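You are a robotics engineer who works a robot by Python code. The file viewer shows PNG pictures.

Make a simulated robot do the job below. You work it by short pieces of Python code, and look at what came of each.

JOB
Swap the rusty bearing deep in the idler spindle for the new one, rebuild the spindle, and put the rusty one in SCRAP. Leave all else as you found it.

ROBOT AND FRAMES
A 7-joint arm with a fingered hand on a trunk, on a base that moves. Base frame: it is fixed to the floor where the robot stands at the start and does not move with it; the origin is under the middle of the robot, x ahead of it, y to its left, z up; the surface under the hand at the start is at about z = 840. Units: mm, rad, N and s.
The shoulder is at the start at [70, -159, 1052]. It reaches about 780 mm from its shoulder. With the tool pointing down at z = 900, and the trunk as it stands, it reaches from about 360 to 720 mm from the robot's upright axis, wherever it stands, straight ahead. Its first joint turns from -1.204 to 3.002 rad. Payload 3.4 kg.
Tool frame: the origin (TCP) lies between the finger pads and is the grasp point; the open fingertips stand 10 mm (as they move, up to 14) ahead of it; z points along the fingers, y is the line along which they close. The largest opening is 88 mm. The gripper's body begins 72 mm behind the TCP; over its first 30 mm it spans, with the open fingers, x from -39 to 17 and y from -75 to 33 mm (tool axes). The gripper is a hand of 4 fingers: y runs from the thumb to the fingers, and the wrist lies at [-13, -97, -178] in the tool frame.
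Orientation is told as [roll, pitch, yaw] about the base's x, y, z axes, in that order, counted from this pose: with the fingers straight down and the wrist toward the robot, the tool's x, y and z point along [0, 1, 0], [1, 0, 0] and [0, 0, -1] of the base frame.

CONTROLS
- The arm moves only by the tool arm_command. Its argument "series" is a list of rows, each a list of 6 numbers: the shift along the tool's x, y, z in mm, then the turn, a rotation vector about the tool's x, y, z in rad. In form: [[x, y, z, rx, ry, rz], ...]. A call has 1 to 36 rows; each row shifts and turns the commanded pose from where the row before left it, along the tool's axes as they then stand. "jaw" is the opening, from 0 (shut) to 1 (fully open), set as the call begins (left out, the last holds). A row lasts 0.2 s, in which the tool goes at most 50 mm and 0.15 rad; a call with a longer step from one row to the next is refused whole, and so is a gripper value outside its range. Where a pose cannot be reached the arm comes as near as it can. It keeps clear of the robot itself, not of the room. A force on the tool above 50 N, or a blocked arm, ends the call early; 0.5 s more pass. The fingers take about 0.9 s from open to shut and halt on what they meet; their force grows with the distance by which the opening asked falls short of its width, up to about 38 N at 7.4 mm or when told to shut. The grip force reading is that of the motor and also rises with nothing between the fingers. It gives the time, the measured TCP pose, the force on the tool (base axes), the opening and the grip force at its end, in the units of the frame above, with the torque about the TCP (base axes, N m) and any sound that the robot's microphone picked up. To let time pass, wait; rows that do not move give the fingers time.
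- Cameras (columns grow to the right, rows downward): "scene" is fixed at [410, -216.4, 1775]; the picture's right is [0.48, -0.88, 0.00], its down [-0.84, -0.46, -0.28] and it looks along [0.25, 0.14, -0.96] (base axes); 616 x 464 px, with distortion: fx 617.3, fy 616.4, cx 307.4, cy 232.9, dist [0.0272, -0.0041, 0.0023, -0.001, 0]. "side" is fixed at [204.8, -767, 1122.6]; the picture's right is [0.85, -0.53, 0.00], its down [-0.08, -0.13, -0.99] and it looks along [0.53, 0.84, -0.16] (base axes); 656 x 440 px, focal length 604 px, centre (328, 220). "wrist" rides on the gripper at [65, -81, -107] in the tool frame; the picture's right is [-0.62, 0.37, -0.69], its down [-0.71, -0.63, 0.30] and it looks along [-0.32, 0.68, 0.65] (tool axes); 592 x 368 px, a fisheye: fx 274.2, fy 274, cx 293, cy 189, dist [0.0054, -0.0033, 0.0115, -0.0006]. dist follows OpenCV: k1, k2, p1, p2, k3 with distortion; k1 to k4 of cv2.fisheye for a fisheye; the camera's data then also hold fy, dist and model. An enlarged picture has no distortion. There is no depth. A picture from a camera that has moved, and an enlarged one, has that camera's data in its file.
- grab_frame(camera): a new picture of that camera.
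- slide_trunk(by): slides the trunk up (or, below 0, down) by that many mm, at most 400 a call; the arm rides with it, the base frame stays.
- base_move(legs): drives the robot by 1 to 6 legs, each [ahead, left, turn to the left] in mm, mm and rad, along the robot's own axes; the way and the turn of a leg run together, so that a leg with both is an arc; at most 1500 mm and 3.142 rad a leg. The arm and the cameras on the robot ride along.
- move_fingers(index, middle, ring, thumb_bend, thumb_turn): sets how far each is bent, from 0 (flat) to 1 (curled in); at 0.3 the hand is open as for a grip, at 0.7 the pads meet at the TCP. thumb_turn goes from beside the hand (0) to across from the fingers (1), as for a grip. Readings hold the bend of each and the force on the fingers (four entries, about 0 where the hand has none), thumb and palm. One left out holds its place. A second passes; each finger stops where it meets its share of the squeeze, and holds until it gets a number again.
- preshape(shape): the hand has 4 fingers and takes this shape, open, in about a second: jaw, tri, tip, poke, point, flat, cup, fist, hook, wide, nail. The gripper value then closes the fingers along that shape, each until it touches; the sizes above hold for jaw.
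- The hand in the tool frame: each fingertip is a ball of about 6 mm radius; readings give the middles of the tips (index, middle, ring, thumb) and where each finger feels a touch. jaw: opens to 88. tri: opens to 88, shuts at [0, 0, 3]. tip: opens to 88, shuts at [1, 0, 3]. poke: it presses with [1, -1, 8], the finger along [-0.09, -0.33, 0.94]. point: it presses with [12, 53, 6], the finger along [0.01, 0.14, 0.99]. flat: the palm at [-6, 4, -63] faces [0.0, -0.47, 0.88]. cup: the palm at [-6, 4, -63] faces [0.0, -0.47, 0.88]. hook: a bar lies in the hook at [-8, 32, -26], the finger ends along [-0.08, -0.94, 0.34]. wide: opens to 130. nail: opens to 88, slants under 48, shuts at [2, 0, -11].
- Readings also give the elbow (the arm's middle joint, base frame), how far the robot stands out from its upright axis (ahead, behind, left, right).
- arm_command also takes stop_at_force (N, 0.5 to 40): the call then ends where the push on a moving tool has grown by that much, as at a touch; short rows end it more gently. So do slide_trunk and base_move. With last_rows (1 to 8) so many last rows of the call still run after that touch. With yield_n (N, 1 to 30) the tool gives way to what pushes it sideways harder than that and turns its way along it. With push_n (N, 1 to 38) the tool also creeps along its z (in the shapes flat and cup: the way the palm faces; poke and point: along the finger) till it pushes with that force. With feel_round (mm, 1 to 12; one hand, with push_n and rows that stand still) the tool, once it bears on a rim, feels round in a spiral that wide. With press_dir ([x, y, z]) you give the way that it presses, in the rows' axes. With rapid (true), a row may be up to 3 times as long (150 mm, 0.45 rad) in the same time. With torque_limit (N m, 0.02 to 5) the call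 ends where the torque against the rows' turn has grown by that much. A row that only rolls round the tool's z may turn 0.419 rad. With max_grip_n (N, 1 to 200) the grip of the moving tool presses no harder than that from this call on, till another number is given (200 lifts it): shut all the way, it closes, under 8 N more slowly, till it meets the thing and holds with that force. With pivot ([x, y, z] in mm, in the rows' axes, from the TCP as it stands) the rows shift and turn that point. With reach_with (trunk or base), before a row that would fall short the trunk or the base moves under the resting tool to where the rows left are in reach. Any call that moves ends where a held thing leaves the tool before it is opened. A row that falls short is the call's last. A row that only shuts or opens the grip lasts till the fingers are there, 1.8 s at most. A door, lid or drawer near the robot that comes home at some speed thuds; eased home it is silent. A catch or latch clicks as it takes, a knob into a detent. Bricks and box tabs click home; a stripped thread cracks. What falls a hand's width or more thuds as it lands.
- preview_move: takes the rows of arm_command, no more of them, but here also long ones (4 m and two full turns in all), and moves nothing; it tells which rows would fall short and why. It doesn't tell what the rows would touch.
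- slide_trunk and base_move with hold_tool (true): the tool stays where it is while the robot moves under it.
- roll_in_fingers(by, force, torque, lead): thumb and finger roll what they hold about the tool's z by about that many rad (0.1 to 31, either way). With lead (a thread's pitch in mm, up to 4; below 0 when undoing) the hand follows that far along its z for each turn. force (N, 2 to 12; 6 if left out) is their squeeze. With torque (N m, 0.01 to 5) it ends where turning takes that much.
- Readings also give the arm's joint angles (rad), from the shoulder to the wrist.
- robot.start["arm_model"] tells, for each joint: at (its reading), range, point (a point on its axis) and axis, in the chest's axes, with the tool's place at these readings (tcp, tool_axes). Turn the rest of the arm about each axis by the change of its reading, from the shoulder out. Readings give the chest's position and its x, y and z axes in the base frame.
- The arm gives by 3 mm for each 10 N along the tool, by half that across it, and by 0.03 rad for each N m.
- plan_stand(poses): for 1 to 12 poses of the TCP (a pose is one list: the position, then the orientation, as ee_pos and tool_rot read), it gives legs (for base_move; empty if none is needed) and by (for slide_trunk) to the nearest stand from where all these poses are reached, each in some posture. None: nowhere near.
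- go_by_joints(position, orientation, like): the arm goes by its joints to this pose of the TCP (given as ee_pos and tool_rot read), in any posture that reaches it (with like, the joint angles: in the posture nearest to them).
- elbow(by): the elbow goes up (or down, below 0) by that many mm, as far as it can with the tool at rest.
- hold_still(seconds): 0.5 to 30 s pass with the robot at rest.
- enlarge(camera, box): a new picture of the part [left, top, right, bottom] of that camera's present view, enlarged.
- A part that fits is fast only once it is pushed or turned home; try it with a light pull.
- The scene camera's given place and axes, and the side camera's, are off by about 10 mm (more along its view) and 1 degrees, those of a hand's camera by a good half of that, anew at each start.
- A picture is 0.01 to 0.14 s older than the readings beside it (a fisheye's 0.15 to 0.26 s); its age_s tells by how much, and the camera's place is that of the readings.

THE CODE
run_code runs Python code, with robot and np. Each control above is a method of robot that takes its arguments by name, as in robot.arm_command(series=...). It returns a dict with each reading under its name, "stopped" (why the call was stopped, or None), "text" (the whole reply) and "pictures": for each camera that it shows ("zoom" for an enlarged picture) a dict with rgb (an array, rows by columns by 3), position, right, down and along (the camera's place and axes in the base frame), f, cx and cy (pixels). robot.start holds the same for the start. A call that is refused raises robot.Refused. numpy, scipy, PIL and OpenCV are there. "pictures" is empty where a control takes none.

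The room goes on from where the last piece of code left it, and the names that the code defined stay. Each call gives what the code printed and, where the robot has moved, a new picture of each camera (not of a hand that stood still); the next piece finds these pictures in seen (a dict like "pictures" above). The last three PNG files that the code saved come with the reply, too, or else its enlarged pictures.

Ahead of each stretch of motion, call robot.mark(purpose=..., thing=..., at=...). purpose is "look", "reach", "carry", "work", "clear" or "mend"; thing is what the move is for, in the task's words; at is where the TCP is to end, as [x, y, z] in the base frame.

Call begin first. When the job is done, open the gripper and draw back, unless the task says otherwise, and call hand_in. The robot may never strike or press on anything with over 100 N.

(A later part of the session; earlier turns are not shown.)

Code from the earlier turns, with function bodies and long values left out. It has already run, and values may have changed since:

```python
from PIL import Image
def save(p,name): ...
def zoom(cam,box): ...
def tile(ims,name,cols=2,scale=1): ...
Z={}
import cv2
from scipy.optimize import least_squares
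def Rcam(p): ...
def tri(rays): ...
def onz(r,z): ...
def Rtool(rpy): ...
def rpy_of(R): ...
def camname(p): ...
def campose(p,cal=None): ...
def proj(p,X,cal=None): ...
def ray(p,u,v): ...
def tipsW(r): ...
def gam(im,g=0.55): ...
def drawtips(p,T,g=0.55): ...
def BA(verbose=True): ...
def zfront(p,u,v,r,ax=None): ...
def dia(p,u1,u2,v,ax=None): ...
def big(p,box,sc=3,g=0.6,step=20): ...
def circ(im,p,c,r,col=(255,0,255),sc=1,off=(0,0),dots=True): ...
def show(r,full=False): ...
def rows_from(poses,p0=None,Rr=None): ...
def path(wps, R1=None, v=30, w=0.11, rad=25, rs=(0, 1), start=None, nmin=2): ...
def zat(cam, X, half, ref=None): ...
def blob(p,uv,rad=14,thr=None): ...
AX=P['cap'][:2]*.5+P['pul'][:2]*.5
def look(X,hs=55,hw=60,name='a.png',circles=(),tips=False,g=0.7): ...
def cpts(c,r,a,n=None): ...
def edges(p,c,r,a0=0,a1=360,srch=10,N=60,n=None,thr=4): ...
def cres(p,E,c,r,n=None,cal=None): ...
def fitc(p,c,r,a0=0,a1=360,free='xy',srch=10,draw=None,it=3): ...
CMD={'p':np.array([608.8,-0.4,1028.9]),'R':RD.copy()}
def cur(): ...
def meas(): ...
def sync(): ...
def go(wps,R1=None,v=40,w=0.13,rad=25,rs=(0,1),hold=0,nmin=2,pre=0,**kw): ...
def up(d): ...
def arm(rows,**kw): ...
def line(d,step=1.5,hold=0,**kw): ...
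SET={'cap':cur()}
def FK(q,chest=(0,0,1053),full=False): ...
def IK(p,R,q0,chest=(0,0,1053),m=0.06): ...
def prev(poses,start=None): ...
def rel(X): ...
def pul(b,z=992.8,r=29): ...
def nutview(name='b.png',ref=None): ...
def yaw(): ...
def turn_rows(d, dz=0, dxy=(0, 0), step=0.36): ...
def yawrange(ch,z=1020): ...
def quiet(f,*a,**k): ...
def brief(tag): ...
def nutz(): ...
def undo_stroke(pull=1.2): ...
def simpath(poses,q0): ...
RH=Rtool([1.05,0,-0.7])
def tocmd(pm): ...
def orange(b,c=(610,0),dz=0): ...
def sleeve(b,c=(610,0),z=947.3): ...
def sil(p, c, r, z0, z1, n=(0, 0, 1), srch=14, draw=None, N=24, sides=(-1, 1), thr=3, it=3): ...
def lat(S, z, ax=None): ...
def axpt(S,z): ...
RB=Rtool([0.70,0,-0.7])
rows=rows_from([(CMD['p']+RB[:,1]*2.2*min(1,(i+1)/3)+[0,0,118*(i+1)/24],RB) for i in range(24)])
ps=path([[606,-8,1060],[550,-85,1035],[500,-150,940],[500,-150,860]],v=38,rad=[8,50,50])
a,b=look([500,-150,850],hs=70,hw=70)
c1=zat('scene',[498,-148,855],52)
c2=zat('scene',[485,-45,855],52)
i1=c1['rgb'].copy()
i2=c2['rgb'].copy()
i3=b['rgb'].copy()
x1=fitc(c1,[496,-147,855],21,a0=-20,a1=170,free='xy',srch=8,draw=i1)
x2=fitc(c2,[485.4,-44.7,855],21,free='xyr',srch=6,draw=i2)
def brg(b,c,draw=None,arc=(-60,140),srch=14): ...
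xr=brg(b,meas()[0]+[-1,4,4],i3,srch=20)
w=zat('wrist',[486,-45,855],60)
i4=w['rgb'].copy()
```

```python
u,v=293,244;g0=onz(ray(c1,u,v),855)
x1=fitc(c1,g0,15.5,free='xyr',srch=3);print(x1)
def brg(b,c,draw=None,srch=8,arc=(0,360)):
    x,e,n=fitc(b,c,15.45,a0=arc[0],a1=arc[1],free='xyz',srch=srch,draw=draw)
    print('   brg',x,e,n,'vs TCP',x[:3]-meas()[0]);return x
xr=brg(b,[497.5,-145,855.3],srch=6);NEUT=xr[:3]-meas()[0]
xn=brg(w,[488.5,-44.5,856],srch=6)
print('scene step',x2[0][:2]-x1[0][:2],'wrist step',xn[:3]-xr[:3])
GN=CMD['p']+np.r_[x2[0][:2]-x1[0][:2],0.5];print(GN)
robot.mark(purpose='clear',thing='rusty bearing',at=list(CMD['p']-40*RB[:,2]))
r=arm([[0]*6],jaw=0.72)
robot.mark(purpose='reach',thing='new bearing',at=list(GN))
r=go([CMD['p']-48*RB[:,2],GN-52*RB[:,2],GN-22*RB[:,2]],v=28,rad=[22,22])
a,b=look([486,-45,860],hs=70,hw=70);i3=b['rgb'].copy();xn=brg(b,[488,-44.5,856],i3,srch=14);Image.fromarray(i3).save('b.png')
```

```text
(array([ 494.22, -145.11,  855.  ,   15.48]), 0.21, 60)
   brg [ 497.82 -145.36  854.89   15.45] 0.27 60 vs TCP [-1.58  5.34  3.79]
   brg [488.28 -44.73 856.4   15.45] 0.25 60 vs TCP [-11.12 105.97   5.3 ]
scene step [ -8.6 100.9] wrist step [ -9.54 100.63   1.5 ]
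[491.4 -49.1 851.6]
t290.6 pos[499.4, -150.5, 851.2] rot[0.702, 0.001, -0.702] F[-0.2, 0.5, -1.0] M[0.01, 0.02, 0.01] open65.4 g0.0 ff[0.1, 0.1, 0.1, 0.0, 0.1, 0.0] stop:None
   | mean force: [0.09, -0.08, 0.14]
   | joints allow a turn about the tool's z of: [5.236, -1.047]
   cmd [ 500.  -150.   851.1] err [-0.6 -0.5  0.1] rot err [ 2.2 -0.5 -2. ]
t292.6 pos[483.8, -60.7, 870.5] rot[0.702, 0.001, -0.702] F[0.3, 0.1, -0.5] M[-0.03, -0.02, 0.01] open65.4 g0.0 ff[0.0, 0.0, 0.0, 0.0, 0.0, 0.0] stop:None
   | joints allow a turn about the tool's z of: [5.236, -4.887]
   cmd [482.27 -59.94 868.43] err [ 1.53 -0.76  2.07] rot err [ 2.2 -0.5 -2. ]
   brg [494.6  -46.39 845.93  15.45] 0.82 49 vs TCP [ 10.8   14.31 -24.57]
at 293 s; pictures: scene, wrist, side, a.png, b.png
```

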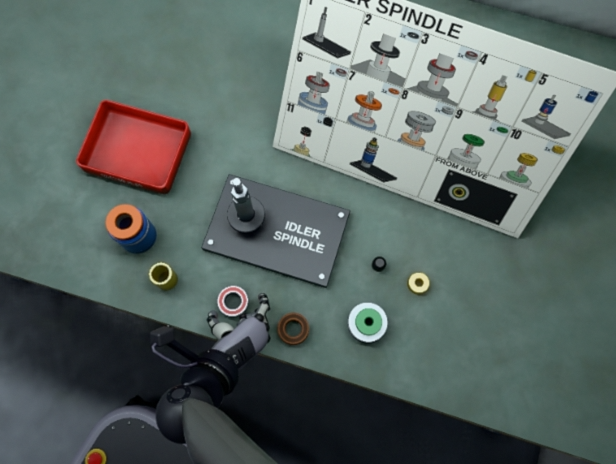

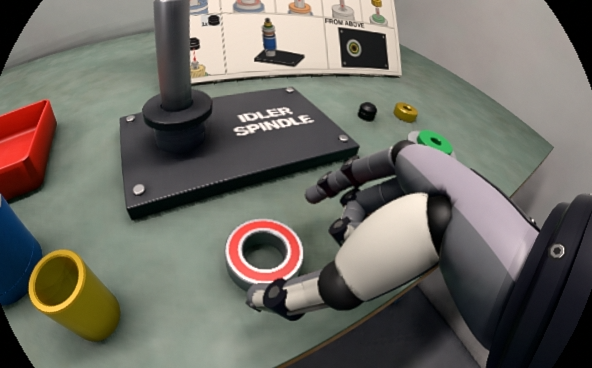

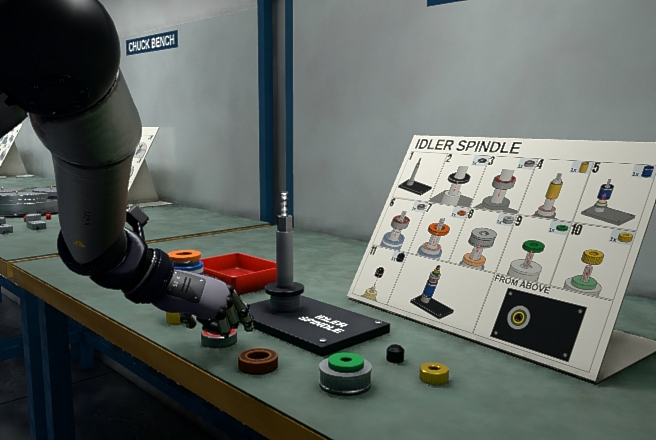

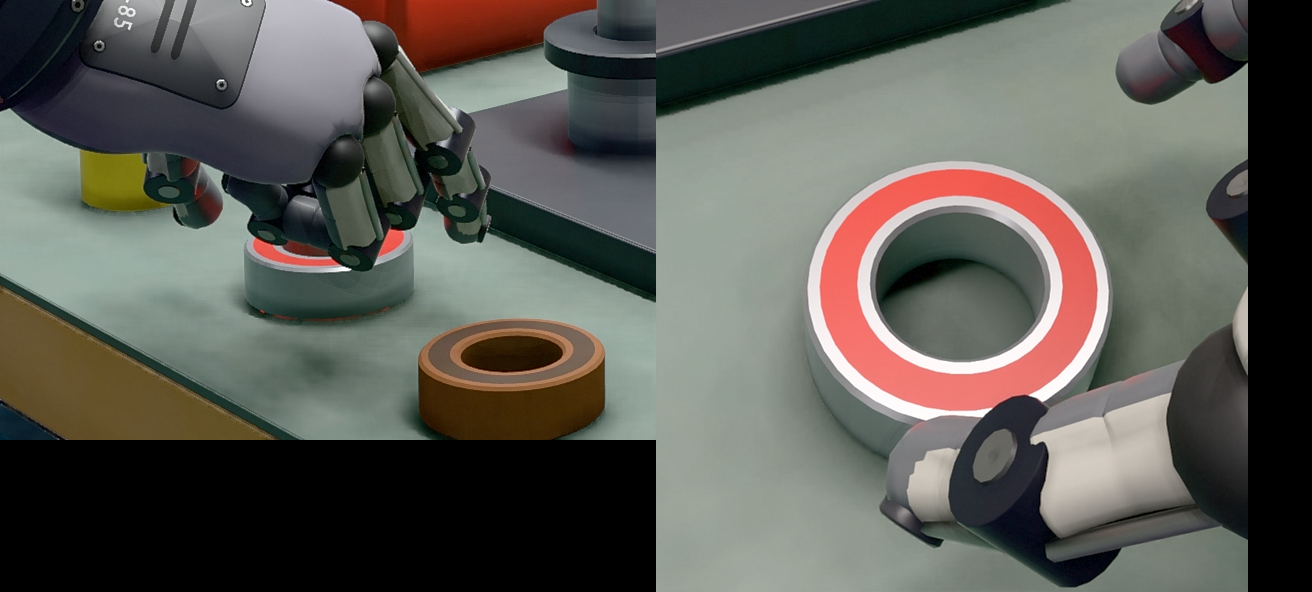

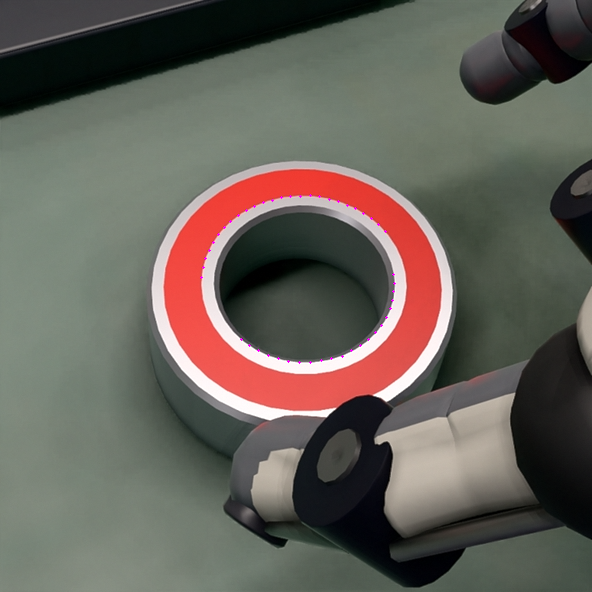

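```python
def redfit(p,c0,tilt=False,draw=None,rad=(15.5,20.95)):
    im=p['rgb'].astype(float);R_,G_,B_=im[...,0],im[...,1],im[...,2]
    m=((R_>1.6*G_)&(R_>1.6*B_)&(R_>110)).astype(np.uint8)
    reg=np.zeros(m.shape,np.uint8);cv2.fillConvexPoly(reg,cv2.convexHull(proj(p,cpts(c0,28,np.linspace(0,6.28,40))).astype(np.int32)),1);m&=reg
    nl,lab,st,_=cv2.connectedComponentsWithStats(m);m=np.isin(lab,[i for i in range(1,nl) if st[i,4]>300]).astype(np.uint8)
    m4=cv2.resize(m.astype(np.float32),None,fx=4,fy=4,interpolation=cv2.INTER_LINEAR)>.5
    cs,_=cv2.findContours(m4.astype(np.uint8),cv2.RETR_LIST,cv2.CHAIN_APPROX_NONE);E=(np.concatenate([c[:,0] for c in cs])[::10]+.5)/4-.5
    def nrm(y): return np.array([y[3],y[4],1]) if tilt else None
    y=np.r_[c0,0,0].astype(float)
    for fs in(8,3,1,.6):
        def f(y):
            a_=cres(p,E,y[:3],rad[0],nrm(y));b_=cres(p,E,y[:3],rad[1],nrm(y));return np.r_[np.where(abs(a_)<abs(b_),a_,b_),y[3:]*1e-2]
        s=least_squares(f,y,loss='cauchy',f_scale=fs,x_scale=[1,1,1,.02,.02]);y=s.x
    if draw is not None:
        for rr in rad:
            for q_ in proj(p,cpts(y[:3],rr,np.linspace(0,6.28,70),nrm(y))): cv2.circle(draw,(int(round(q_[0])),int(round(q_[1]))),1,(0,255,255),-1)
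    print('   red',y[:3],'tilt(deg) x,y',np.degrees(y[3:]),'res',round(np.median(abs(s.fun)),2),'vs TCP',y[:3]-meas()[0]);return y
i3=b['rgb'].copy();y=redfit(b,[489,-45,856],False,i3);y2=redfit(b,y[:3],True);Image.fromarray(i3).save('b.png')
print('neutral',NEUT,'move',y[:3]-meas()[0]-NEUT,'-> cmd',CMD['p']+y[:3]-meas()[0]-NEUT,GN)
```

```text
red [489.04 -45.   853.64] tilt(deg) x,y [0. 0.] res 0.3 vs TCP [  5.24  15.7  -16.86]
   red [488.96 -44.99 853.78] tilt(deg) x,y [ 0.03 -0.54] res 0.23 vs TCP [  5.16  15.71 -16.72]
neutral [-1.58  5.34  3.79] move [  6.82  10.36 -20.65] -> cmd [489.09 -49.58 847.77] [491.4 -49.1 851.6]
at 293 s; pictures: b.png
```

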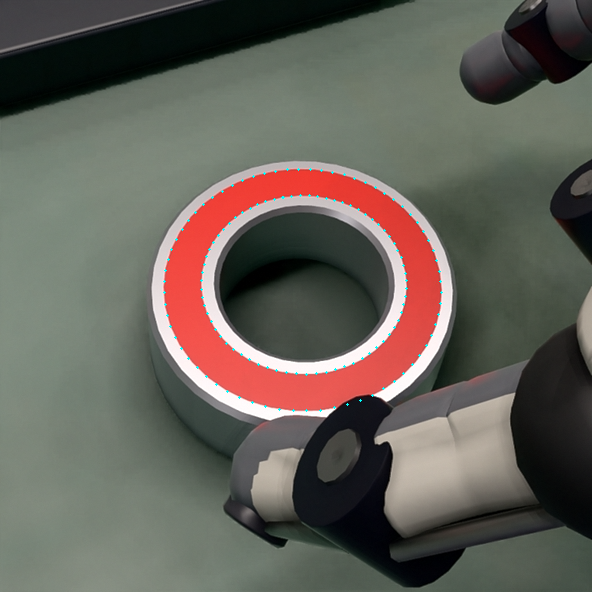

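```python
r=go([[490.0,-49.3,850.8]],v=6,stop_at_force=4)
a,b=look([486,-45,855],hs=70,hw=70);y=redfit(b,[489,-45,854.5],False);print('neutral',NEUT)
```

```text
t294.1 pos[490.7, -50.3, 850.6] rot[0.702, 0.001, -0.702] F[0.1, -0.6, -0.8] M[0.03, 0.0, 0.01] open65.4 g0.0 ff[0.0, 0.1, 0.0, 0.1, 0.0, 0.1] stop:None
   | joints allow a turn about the tool's z of: [5.236, -4.712]
   cmd [490.  -49.3 850.8] err [ 0.7 -1.  -0.2] rot err [ 2.2 -0.5 -2. ]
   red [488.91 -45.11 854.25] tilt(deg) x,y [0. 0.] res 0.36 vs TCP [-1.79  5.19  3.65]
neutral [-1.58  5.34  3.79]
at 294 s; pictures: scene, wrist, side, a.png
```

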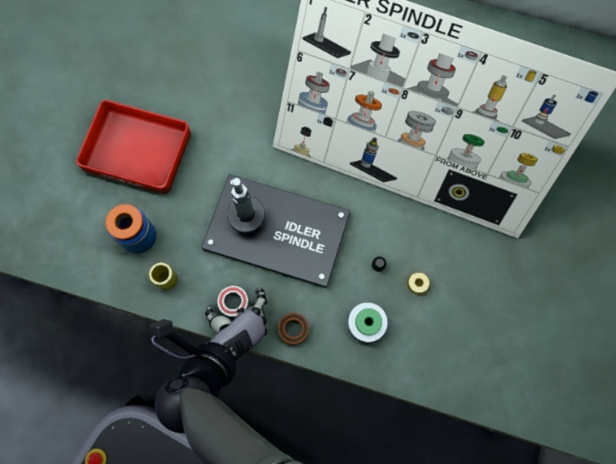

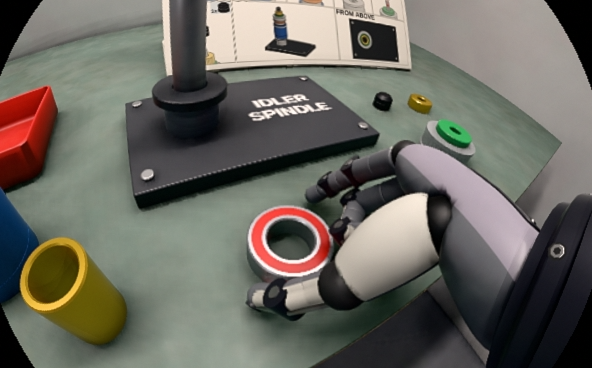

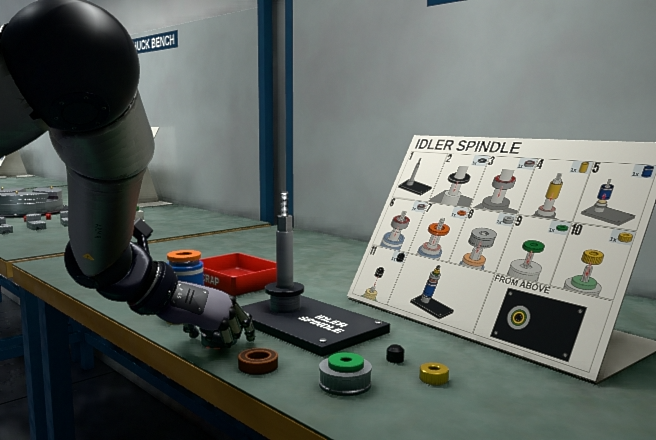

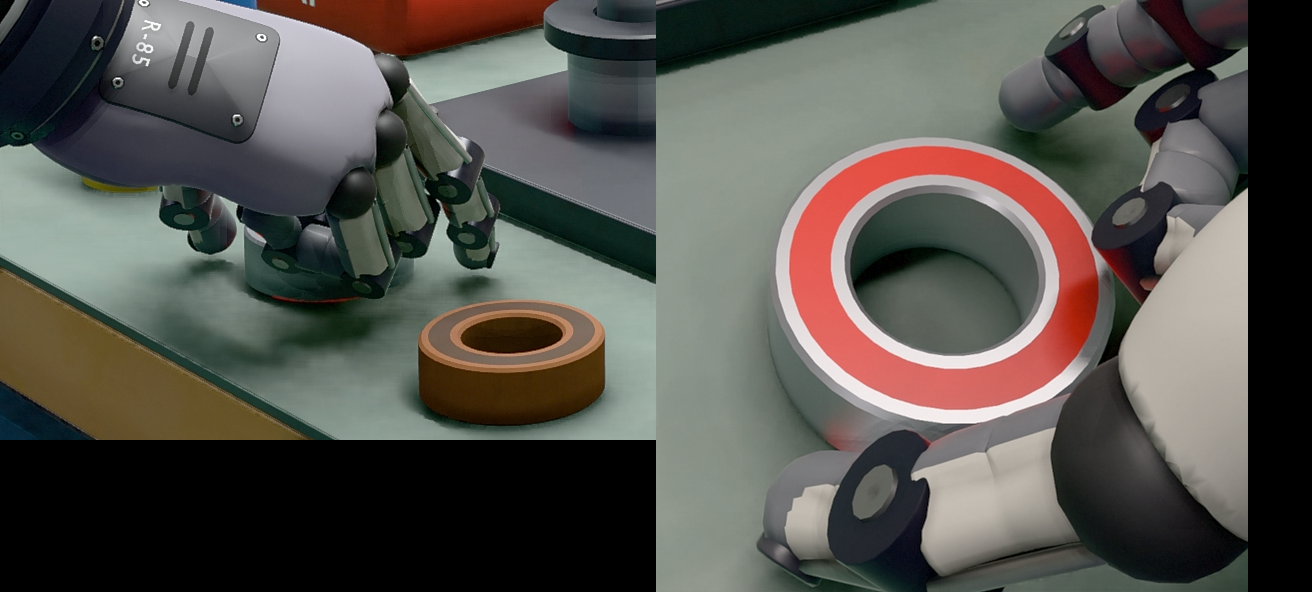

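```python
r=arm([[0]*6],jaw=0,max_grip_n=13)
a,b=look([486,-45,855],hs=70,hw=70,name='b.png');y=redfit(b,[489,-45,854.5],True)
if min(r['finger forces'][0],r['finger forces'][4])>7 and r['opening']>35:
    robot.mark(purpose='carry',thing='new bearing',at=[611.5,-4.5,899])
    ps=path([CMD['p']+[0,0,110],[550,-28,1058],[611.3,-4.3,1066],[611.3,-4.3,1046]],v=36,rad=[60,50,18]);print(len(ps))
    r=arm(rows_from(ps))
    a,b=look([*AX,1030],hs=62,hw=70);i3=b['rgb'].copy();y=redfit(b,meas()[0]+NEUT,True,i3);Image.fromarray(i3).save('c.png')
```

```text
t296.1 pos[490.7, -50.3, 850.3] rot[0.702, 0.001, -0.702] F[0.4, 0.6, -0.3] M[0.0, 0.02, -0.03] open39.3 g13.3 ff[12.9, 0.1, 0.1, 0.0, 12.6, 0.1] stop:None
   | mean force: [-0.05, 0.13, 0.03]
   | touch: [[0.9, 20.0, 3.1], -, -, [0.0, -26.1, 2.3]]
   | joints allow a turn about the tool's z of: [5.236, -4.712]
   cmd [490.  -49.3 850.8] err [ 0.7 -1.  -0.5] rot err [ 2.2 -0.5 -2. ]
   red [488.81 -46.11 854.93] tilt(deg) x,y [ 0.05 -0.66] res 0.25 vs TCP [-1.89  4.19  4.63]
12
t299.1 pos[610.4, -7.2, 1048.0] rot[0.702, 0.001, -0.702] F[0.5, -0.2, -0.6] M[-0.02, 0.03, -0.01] open39.3 g13.2 ff[12.5, 0.0, 0.0, 0.0, 12.5, 0.0] stop:None
   | touch: [[0.8, 20.4, 3.0], -, -, [-0.6, -25.8, 1.6]]
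   | joints allow a turn about the tool's z of: [1.92, -3.316]
   cmd [ 611.3   -4.3 1046. ] err [-0.9 -2.9  2. ] rot err [ 2.2 -0.5 -2. ]
   red [ 610.22   -2.13 1050.96] tilt(deg) x,y [-0.35 -0.95] res 0.26 vs TCP [-0.18  5.07  2.96]
at 299 s; pictures: scene, wrist, side, b.png, a.png, c.png
```

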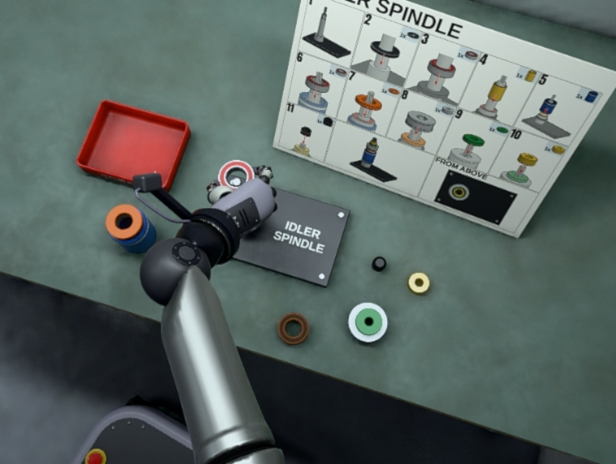

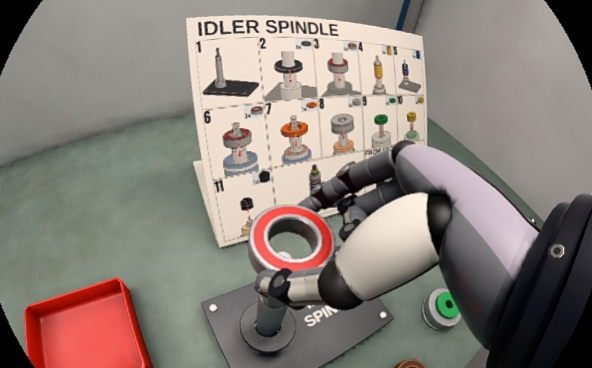

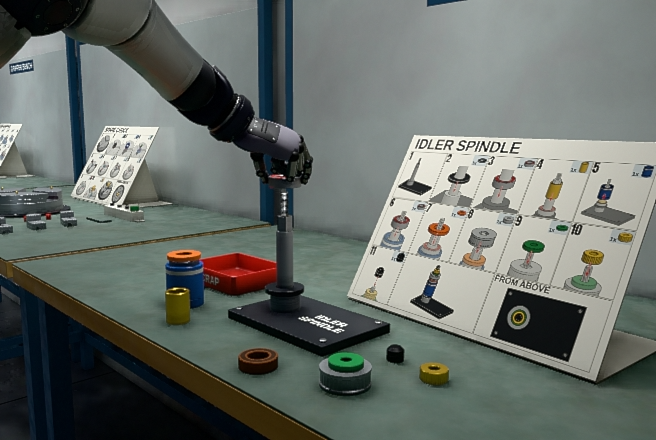

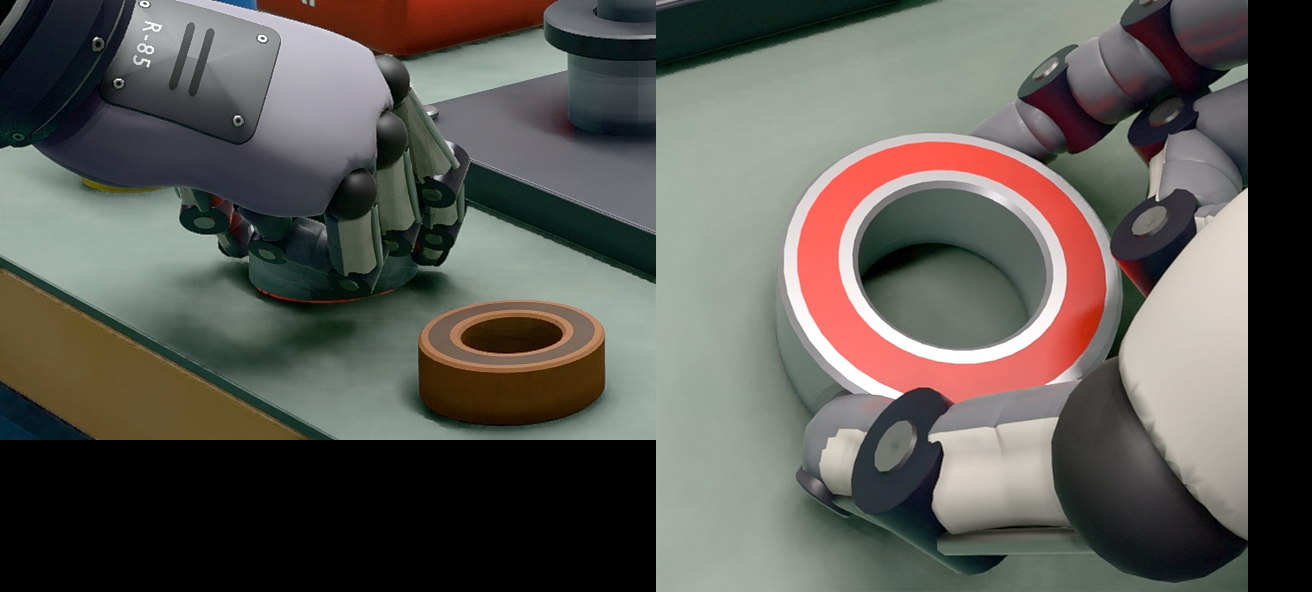

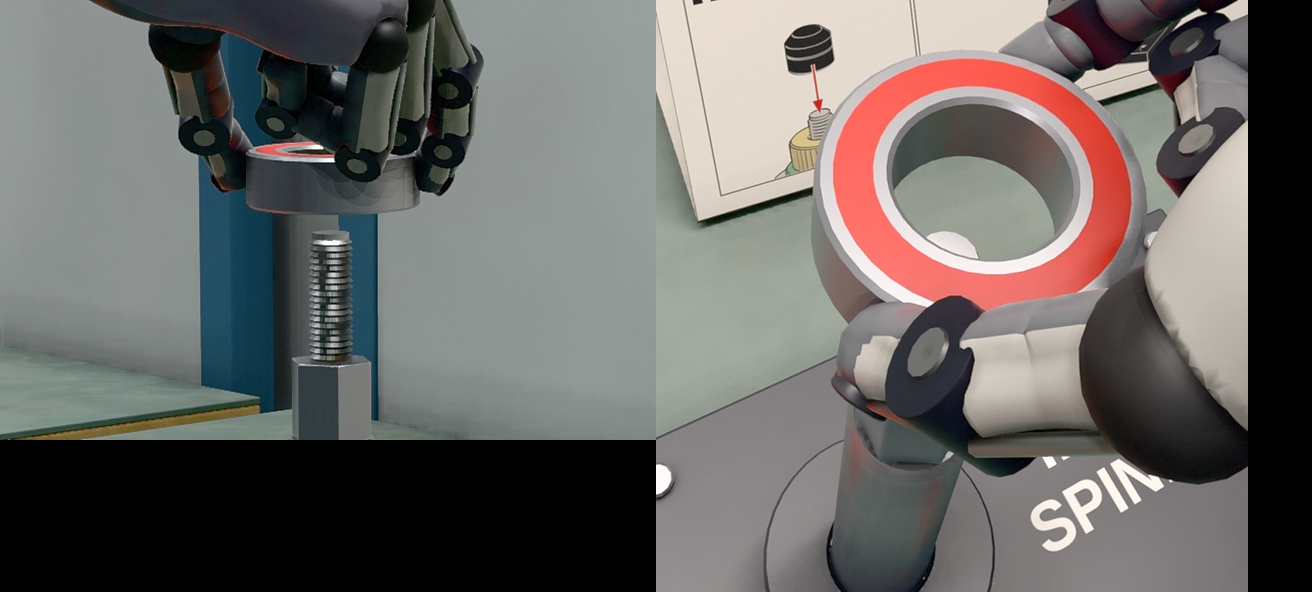

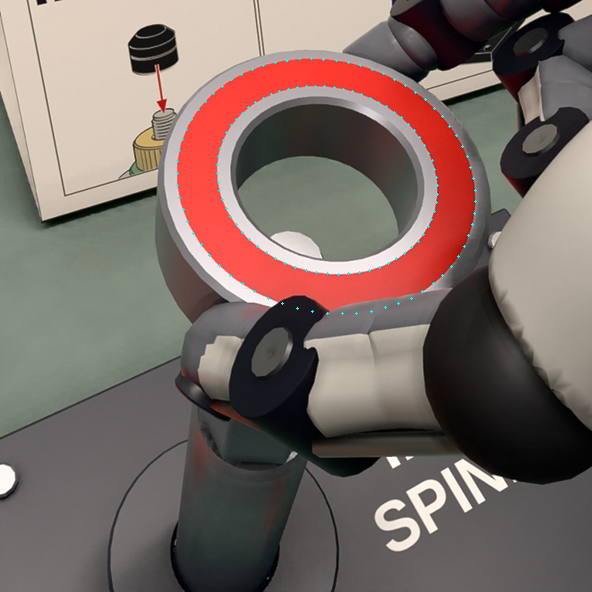

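```python
def offs(S,X): return ((np.array(X)-S['o'])@S['n'])/(S['w']@S['n'])   # how far point X lies to the right of the fitted axis
def solve2(w1,d1,w2,d2): return np.linalg.solve(np.array([w1[:2],w2[:2]]),[d1,d2])
sS=zat('side',[*AX,985],62);im=sS['rgb'].copy()
SSH=sil(Z['s_bare'],[*AX,930],12.5,908,965);print('shaft side',SSH['info'],lat(SSH,900),lat(SSH,970),lat(SSH,1025))
SST=sil(Z['s_hex'],[*AX,1010],5.6,996,1022,srch=8);print('stud side',SST['info'],lat(SST,1000),lat(SST,1020))
def sideoff(a,c,r,z0,z1,zq,draw=None,srch=14):
    S=sil(a,c,r,z0,z1,draw=draw,srch=srch);ref=lambda z:lat(SSH,900)+(z-900)/110*(lat(SST,1010)-lat(SSH,900))
    out=[lat(S,z)-ref(z) for z in zq];print('   side off',np.round(out,2),'at',zq,S['info'],'dia',round(2*r*np.linalg.norm(S['o'][:2]-AX)/S['D'],1));return out,S
ia=a['rgb'].copy();so,Sb=sideoff(a,[*AX,1040],23.5,1036,1047,[1037,1047],ia)
w=zat('wrist',[*AX,960],60);iw=w['rgb'].copy();Sw=sil(w,[610,0,930],12.5,895,965,draw=iw,srch=20);print(Sw['info'],axpt(Sw,900),axpt(Sw,1040),offs(Sw,y[:3]))
print(solve2(Sb['w'],np.mean(so),Sw['w'],offs(Sw,y[:3])),Sb['w'],Sw['w'])
tile([ia,iw],'a.png')
```

```text
shaft side [(24, 0.16), (22, 0.21)] -0.5067048419513014 -0.41574290916936213 -0.34427281912640983
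stud side [(7, 0.09), (24, 0.63)] 0.347263772231859 0.5522312792114896
   side off [-0.85 -0.97] at [1037, 1047] [(24, 0.01), (24, 0.11)] dia 52.7
[(23, 0.18), (20, 0.13)] [612.69   0.68 900.  ] [ 612.21   -0.24 1040.  ] 2.5183475601156315
[-1.98 -1.8 ] [ 0.88 -0.47  0.  ] [-0.46 -0.89  0.  ]
at 299 s; pictures: a.png
```

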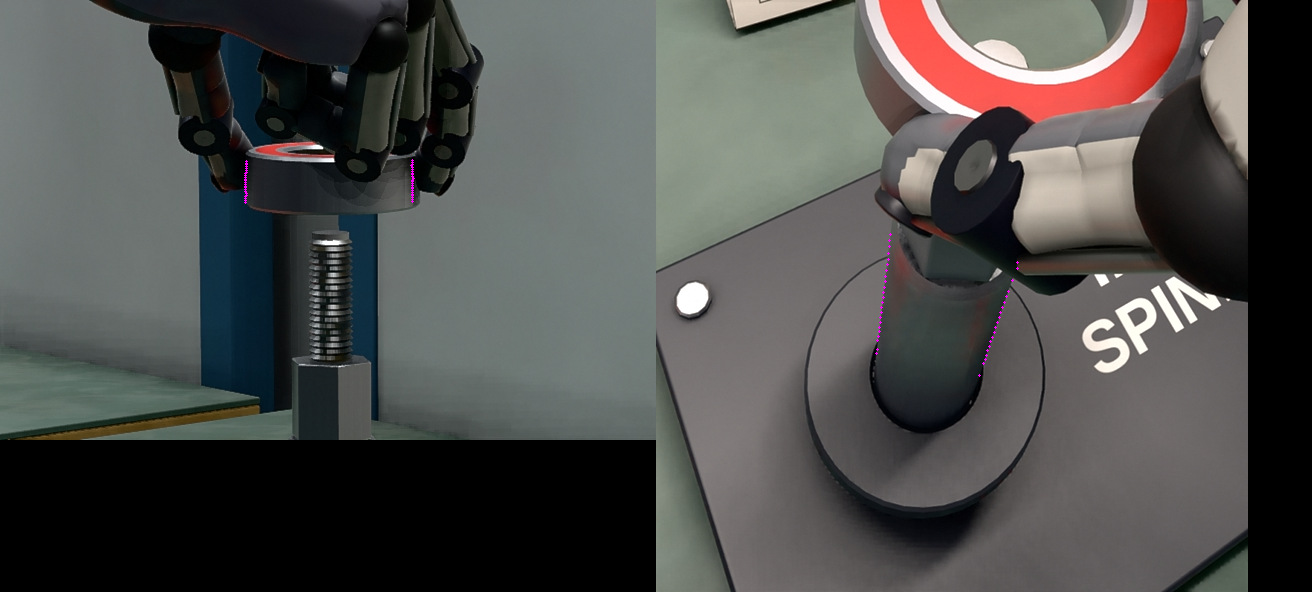

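```python
def sideoff(a,c,r,z0,z1,zq,draw=None,srch=14):
    S=sil(a,c,r,z0,z1,draw=draw,srch=srch)
    out=[lat(S,z)-lat(SSH,z) for z in zq];print('   side off',np.round(out,2),'at',zq,S['info'],'dia',round(2*r*np.linalg.norm(S['o'][:2]-AX)/S['D'],1));return out,S
r=go([CMD['p']+[0.7,2.2,-12],CMD['p']+[0.7,2.2,-36]],v=9,rad=5,stop_at_force=4)
a,b=look([*AX,1005],hs=55,hw=65,name='b.png');iw=b['rgb'].copy();y=redfit(b,meas()[0]+NEUT,True,iw)
x=fitc(b,[611,0,1025.6],5,free='xyr',srch=14,draw=iw);print('stud top',x)
w=zat('wrist',[*AX,950],60);iw2=w['rgb'].copy();Sw=sil(w,[611,0,930],12.5,890,935,draw=iw2,srch=20);print(Sw['info'],axpt(Sw,900),axpt(Sw,1000),offs(Sw,y[:3]))
tile([iw,iw2],'a.png');Image.fromarray(big(a,(200,130,460,330),4)).save('c.png')
```

```text
t301.3 pos[611.9, -3.8, 1011.0] rot[0.702, 0.001, -0.702] F[0.2, -0.1, -0.2] M[-0.01, 0.0, 0.02] open39.6 g12.7 ff[12.4, 0.0, 0.0, 0.1, 12.3, 0.1] stop:None
   | touch: [[0.6, 20.2, 3.3], -, -, [1.1, -25.3, 3.1]]
   | joints allow a turn about the tool's z of: [5.236, -4.014]
   cmd [ 612.    -2.1 1010. ] err [-0.1 -1.7  1. ] rot err [ 2.2 -0.5 -2. ]
   red [ 611.52    0.11 1014.18] tilt(deg) x,y [-0.1  -1.75] res 0.26 vs TCP [-0.38  3.91  3.18]
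stud top (array([ 610.97,    0.14, 1025.6 ,    4.72]), 1.26, 27)
[(20, 0.14), (15, 0.59)] [651.68 -21.43 900.  ] [ 652.35  -20.22 1000.  ] 0.7194957628045715
at 301 s; pictures: scene, wrist, side, b.png, a.png, c.png
```

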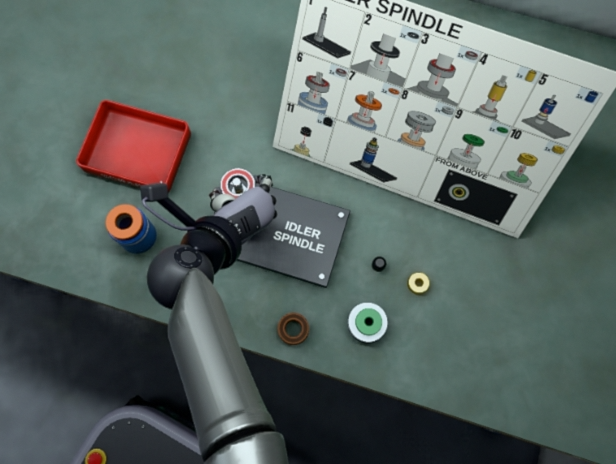

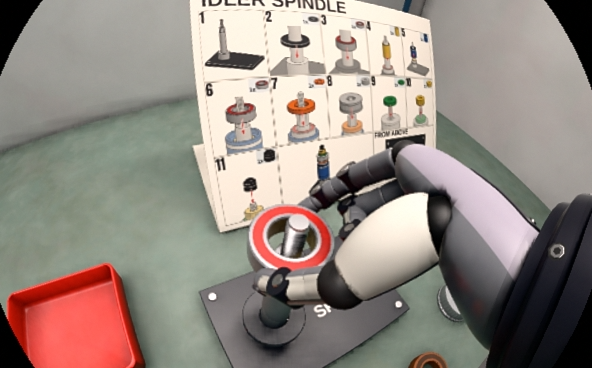

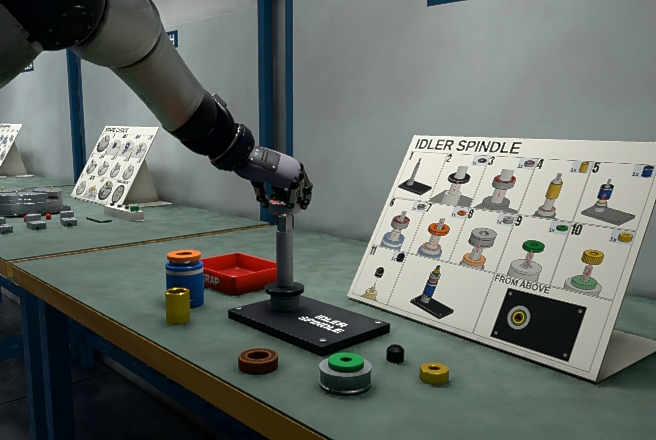

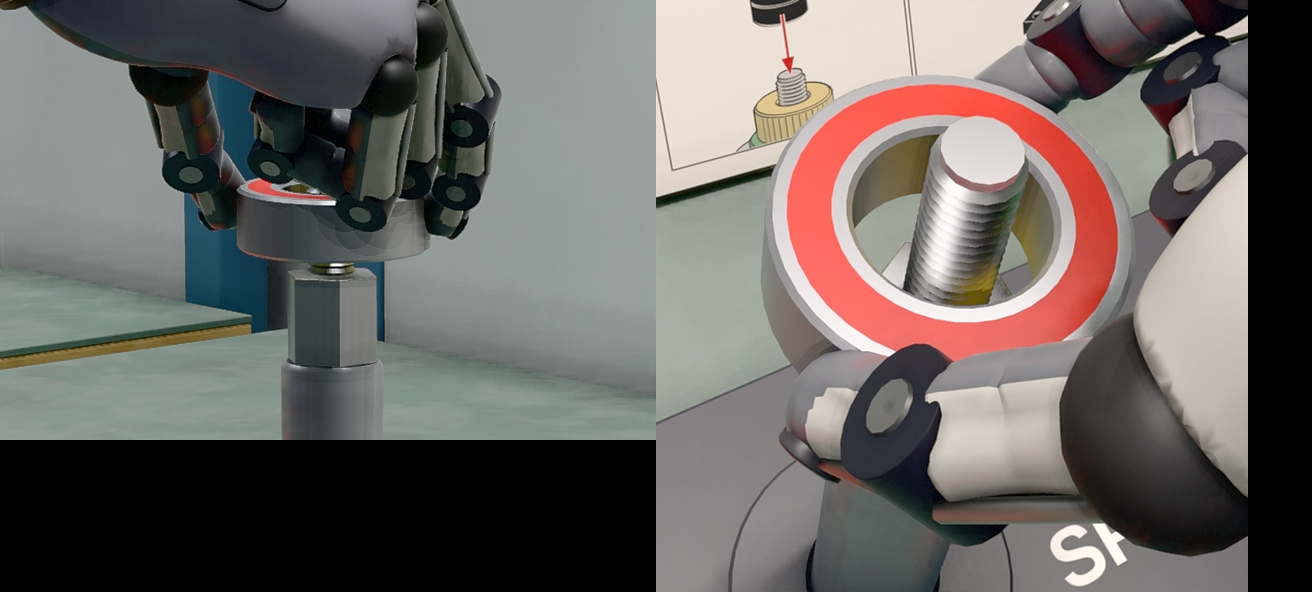

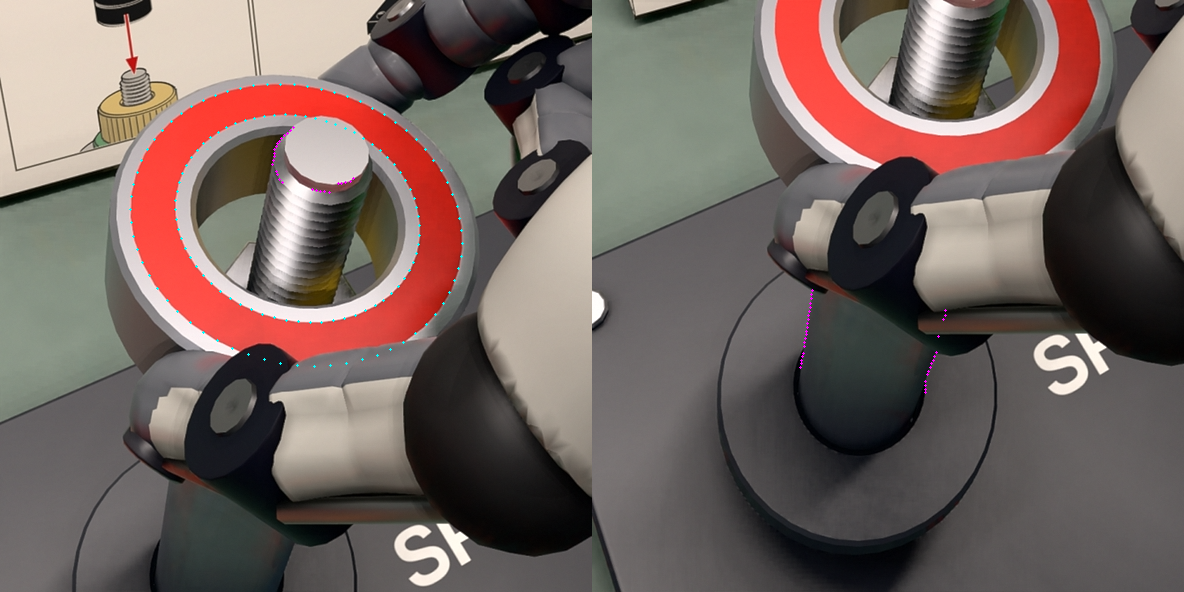

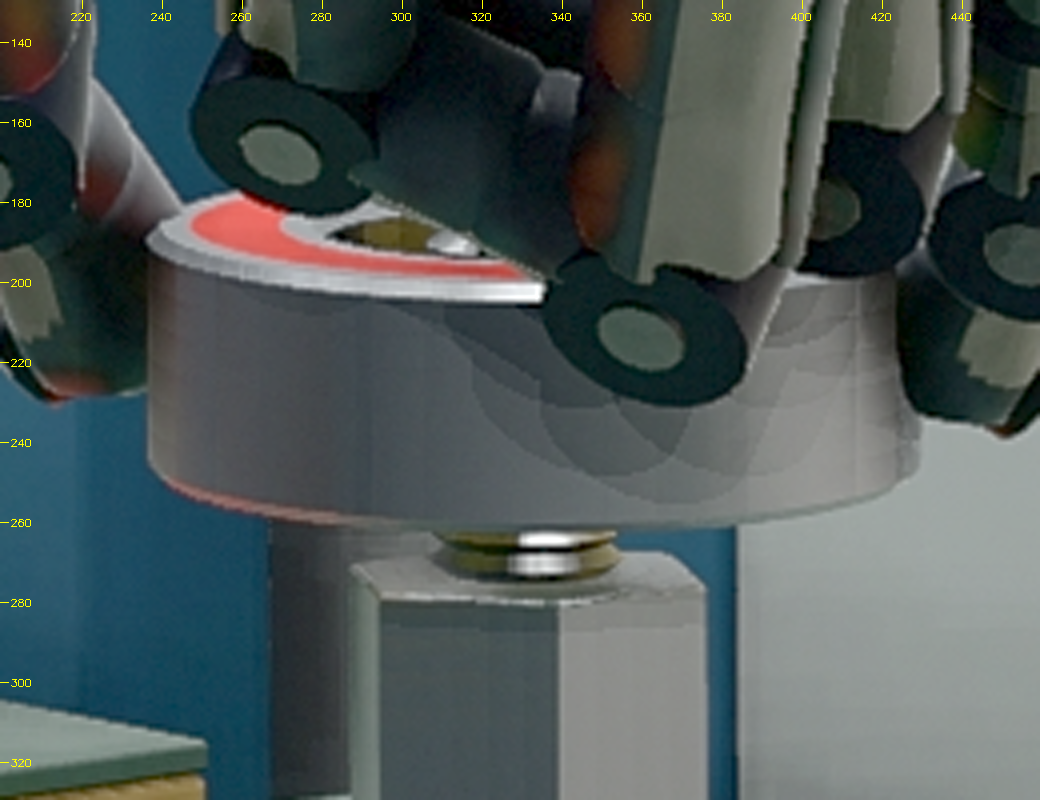

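```python
iw=b['rgb'].copy();g0=onz(ray(b,327,150),1025.6);x=fitc(b,g0,5,free='xyr',srch=5,draw=iw);print(g0,x)
o=campose(b)[0];v=x[0][:3]-o;v[2]=0;v/=np.linalg.norm(v);wv=np.cross(v,[0,0,1]);dw=(y[:3]-x[0][:3])@wv;print(wv,dw,y[:3]-x[0][:3])
dd=solve2(SSH['w'],0.3,wv,dw);print(dd)
```

```text
[ 611.88   -1.93 1025.6 ] (array([ 612.05,   -1.95, 1025.6 ,    5.05]), 0.25, 58)
[-0.5  -0.87  0.  ] -1.5285454728624865 [ -0.52   2.06 -11.42]
[0.98 1.2 ]
at 301 s; pictures: none, as the robot has not moved
```

```python
def descend(dxy,dz,step=4,first=3,**kw):
    n=int(np.ceil((abs(dz)-first)/step));p0,R=cur()
    poses=[(p0+[dxy[0],dxy[1],-1.0],R),(p0+[dxy[0],dxy[1],-first],R)]+[(p0+[dxy[0],dxy[1],-first-(abs(dz)-first)*(i+1)/n],R) for i in range(n)]
    return arm(rows_from(poses),**kw)
r=descend([-0.9,-1.1],114,step=3.5,stop_at_force=5)
a,b=look(meas()[0],hs=62,hw=70)
```

```text
t308.9 pos[612.6, -4.1, 898.5] rot[0.702, 0.001, -0.702] F[-1.7, -0.2, 0.1] M[0.01, 0.03, 0.05] open39.7 g13.2 ff[12.5, 0.0, 0.0, 0.1, 13.3, 0.0] stop:stopped in row 34: the force on the tool changed by as much as was asked; the commanded pose now lies on the row's line, as far along as the tool got
   | touch: [[0.9, 20.2, 3.0], -, -, [0.3, -27.2, 1.8]]
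   | joints allow a turn about the tool's z of: [5.236, -1.396]
   | stopped in row 34: the force on the tool changed by as much as was asked; the commanded pose now lies on the row's line, as far along as the tool got
   cmd (on line) [611.1  -3.2 898.5] off 1.7
at 309 s; pictures: scene, wrist, side, a.png
```

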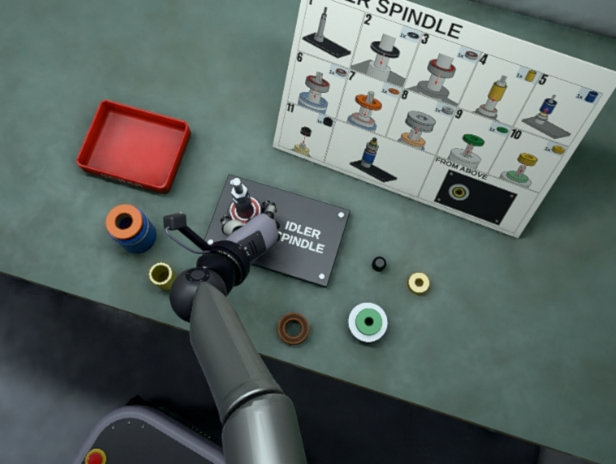

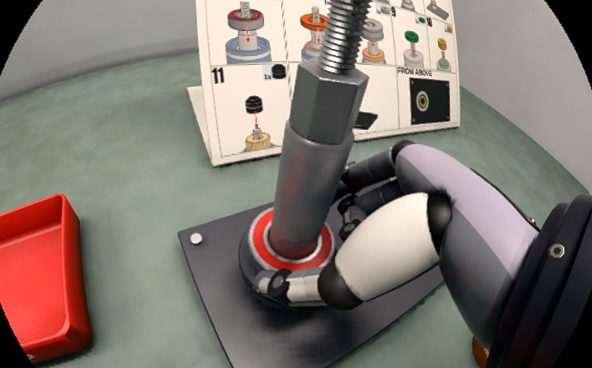

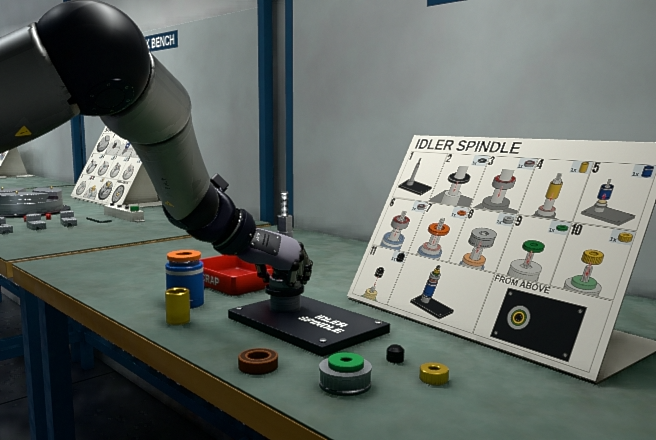

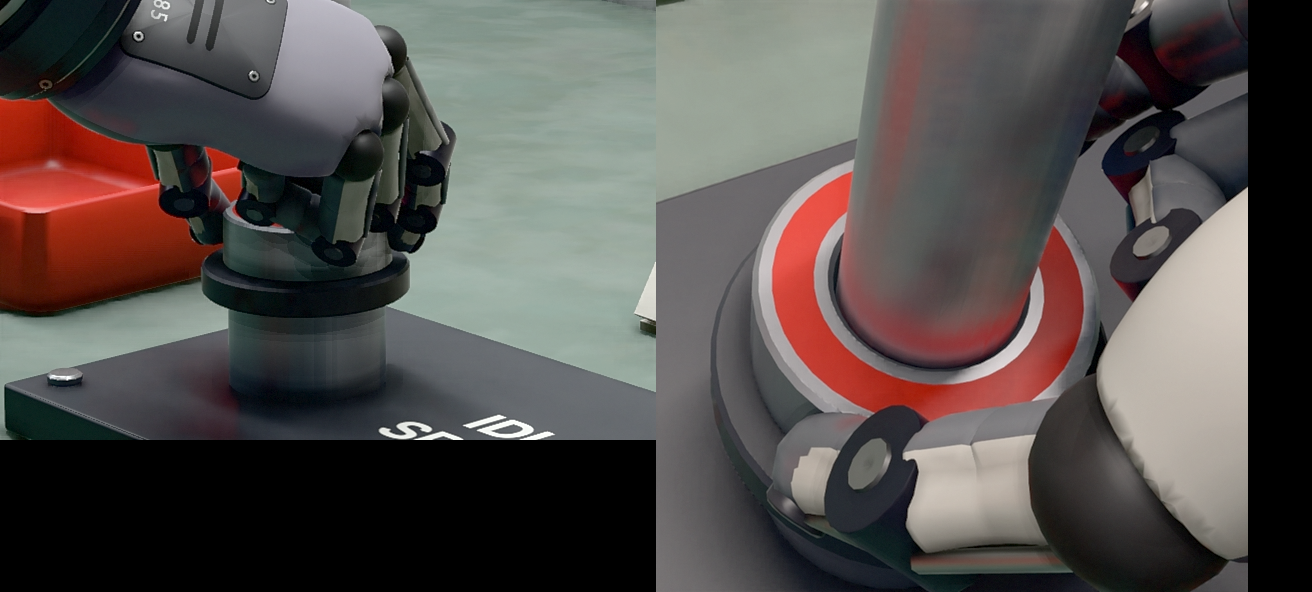

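```python
robot.mark(purpose='clear',thing='new bearing',at=list(CMD['p']-60*RB[:,2]))
r=arm([[0]*6],jaw=0.72)
GSL=SET['sleeve'][0].copy()
robot.mark(purpose='reach',thing='yellow sleeve',at=list(GSL))
ps=path([CMD['p']-72*RB[:,2],GSL-85*RH[:,2]+[0,0,8],GSL-52*RH[:,2]],RH,v=35,rad=[30,28],rs=(.2,.9));print(len(ps))
r=arm(rows_from(ps))
r=show(robot.preshape(shape='jaw'))
def rim(b,c,r_,a0=0,a1=360,srch=10,free='xyz',draw=None):
    x,e,n=fitc(b,c,r_,a0=a0,a1=a1,free=free,srch=srch,draw=draw);return x,e,n
a,b=look([468,63,875],hs=70,hw=60);iw=b['rgb'].copy()
Sw=sil(b,[470,64,860],17,848,882,draw=iw,srch=20);print(Sw['info'],axpt(Sw,850),axpt(Sw,880),'vs TCP',axpt(Sw,875)-meas()[0])
b0=Z['sl_rel'][1];i0=b0['rgb'].copy();S0=sil(b0,[470,64,860],17,(866,852),(882,882),draw=i0,srch=20);print(S0['info'],'at release vs TCP',axpt(S0,875)-Z['sl_rel'][2][0])
s=zat('side',[*AX,905],55);tile([iw,i0,gam(s['rgb'],.7)],'b.png')
```

```text
t310.3 pos[612.7, -4.0, 897.8] rot[0.702, 0.001, -0.702] F[-0.2, 0.1, 0.1] M[0.01, -0.01, -0.02] open63.6 g0.0 ff[0.0, 0.0, 0.1, 0.0, 0.0, 0.0] stop:None
   | mean force: [-0.76, 0.07, 0.45]
   | joints allow a turn about the tool's z of: [5.236, -1.396]
   cmd [611.1  -3.2 898.5] err [ 1.6 -0.8 -0.7] rot err [ 2.2 -0.5 -2. ]
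10
t313.0 pos[448.9, 5.3, 924.7] rot[1.016, -0.004, -0.706] F[0.5, -0.1, 0.3] M[-0.01, -0.03, 0.0] open63.6 g0.1 ff[0.1, 0.0, 0.0, 0.1, 0.1, 0.1] stop:None
   | out of reach, approached as far as the arm can: row 8 (row 8: joint 4 at its end (1 is at the shoulder); short by 13.0 mm and 0.017 rad)
   | joints allow a turn about the tool's z of: [5.585, 0.0]
   cmd [440.94  27.5  900.17] err [  7.96 -22.2   24.53] rot err [-28.5  18.9  -6.1]
t313.9 pos[449.0, 5.4, 924.8] rot[1.016, -0.005, -0.706] F[-0.3, 0.5, -0.3] M[0.01, 0.0, 0.04] open85.0 g0.1 ff[0.0, 0.1, 0.0, 0.0, 0.0, 0.0] stop:None
[(24, 0.16), (24, 0.1)] [464.89  62.56 850.  ] [464.97  62.33 880.  ] vs TCP [ 15.95  56.97 -49.8 ]
[(24, 0.1), (24, 0.16)] at release vs TCP [-2.14  1.59  0.8 ]
at 314 s; pictures: scene, wrist, side, a.png, b.png
```

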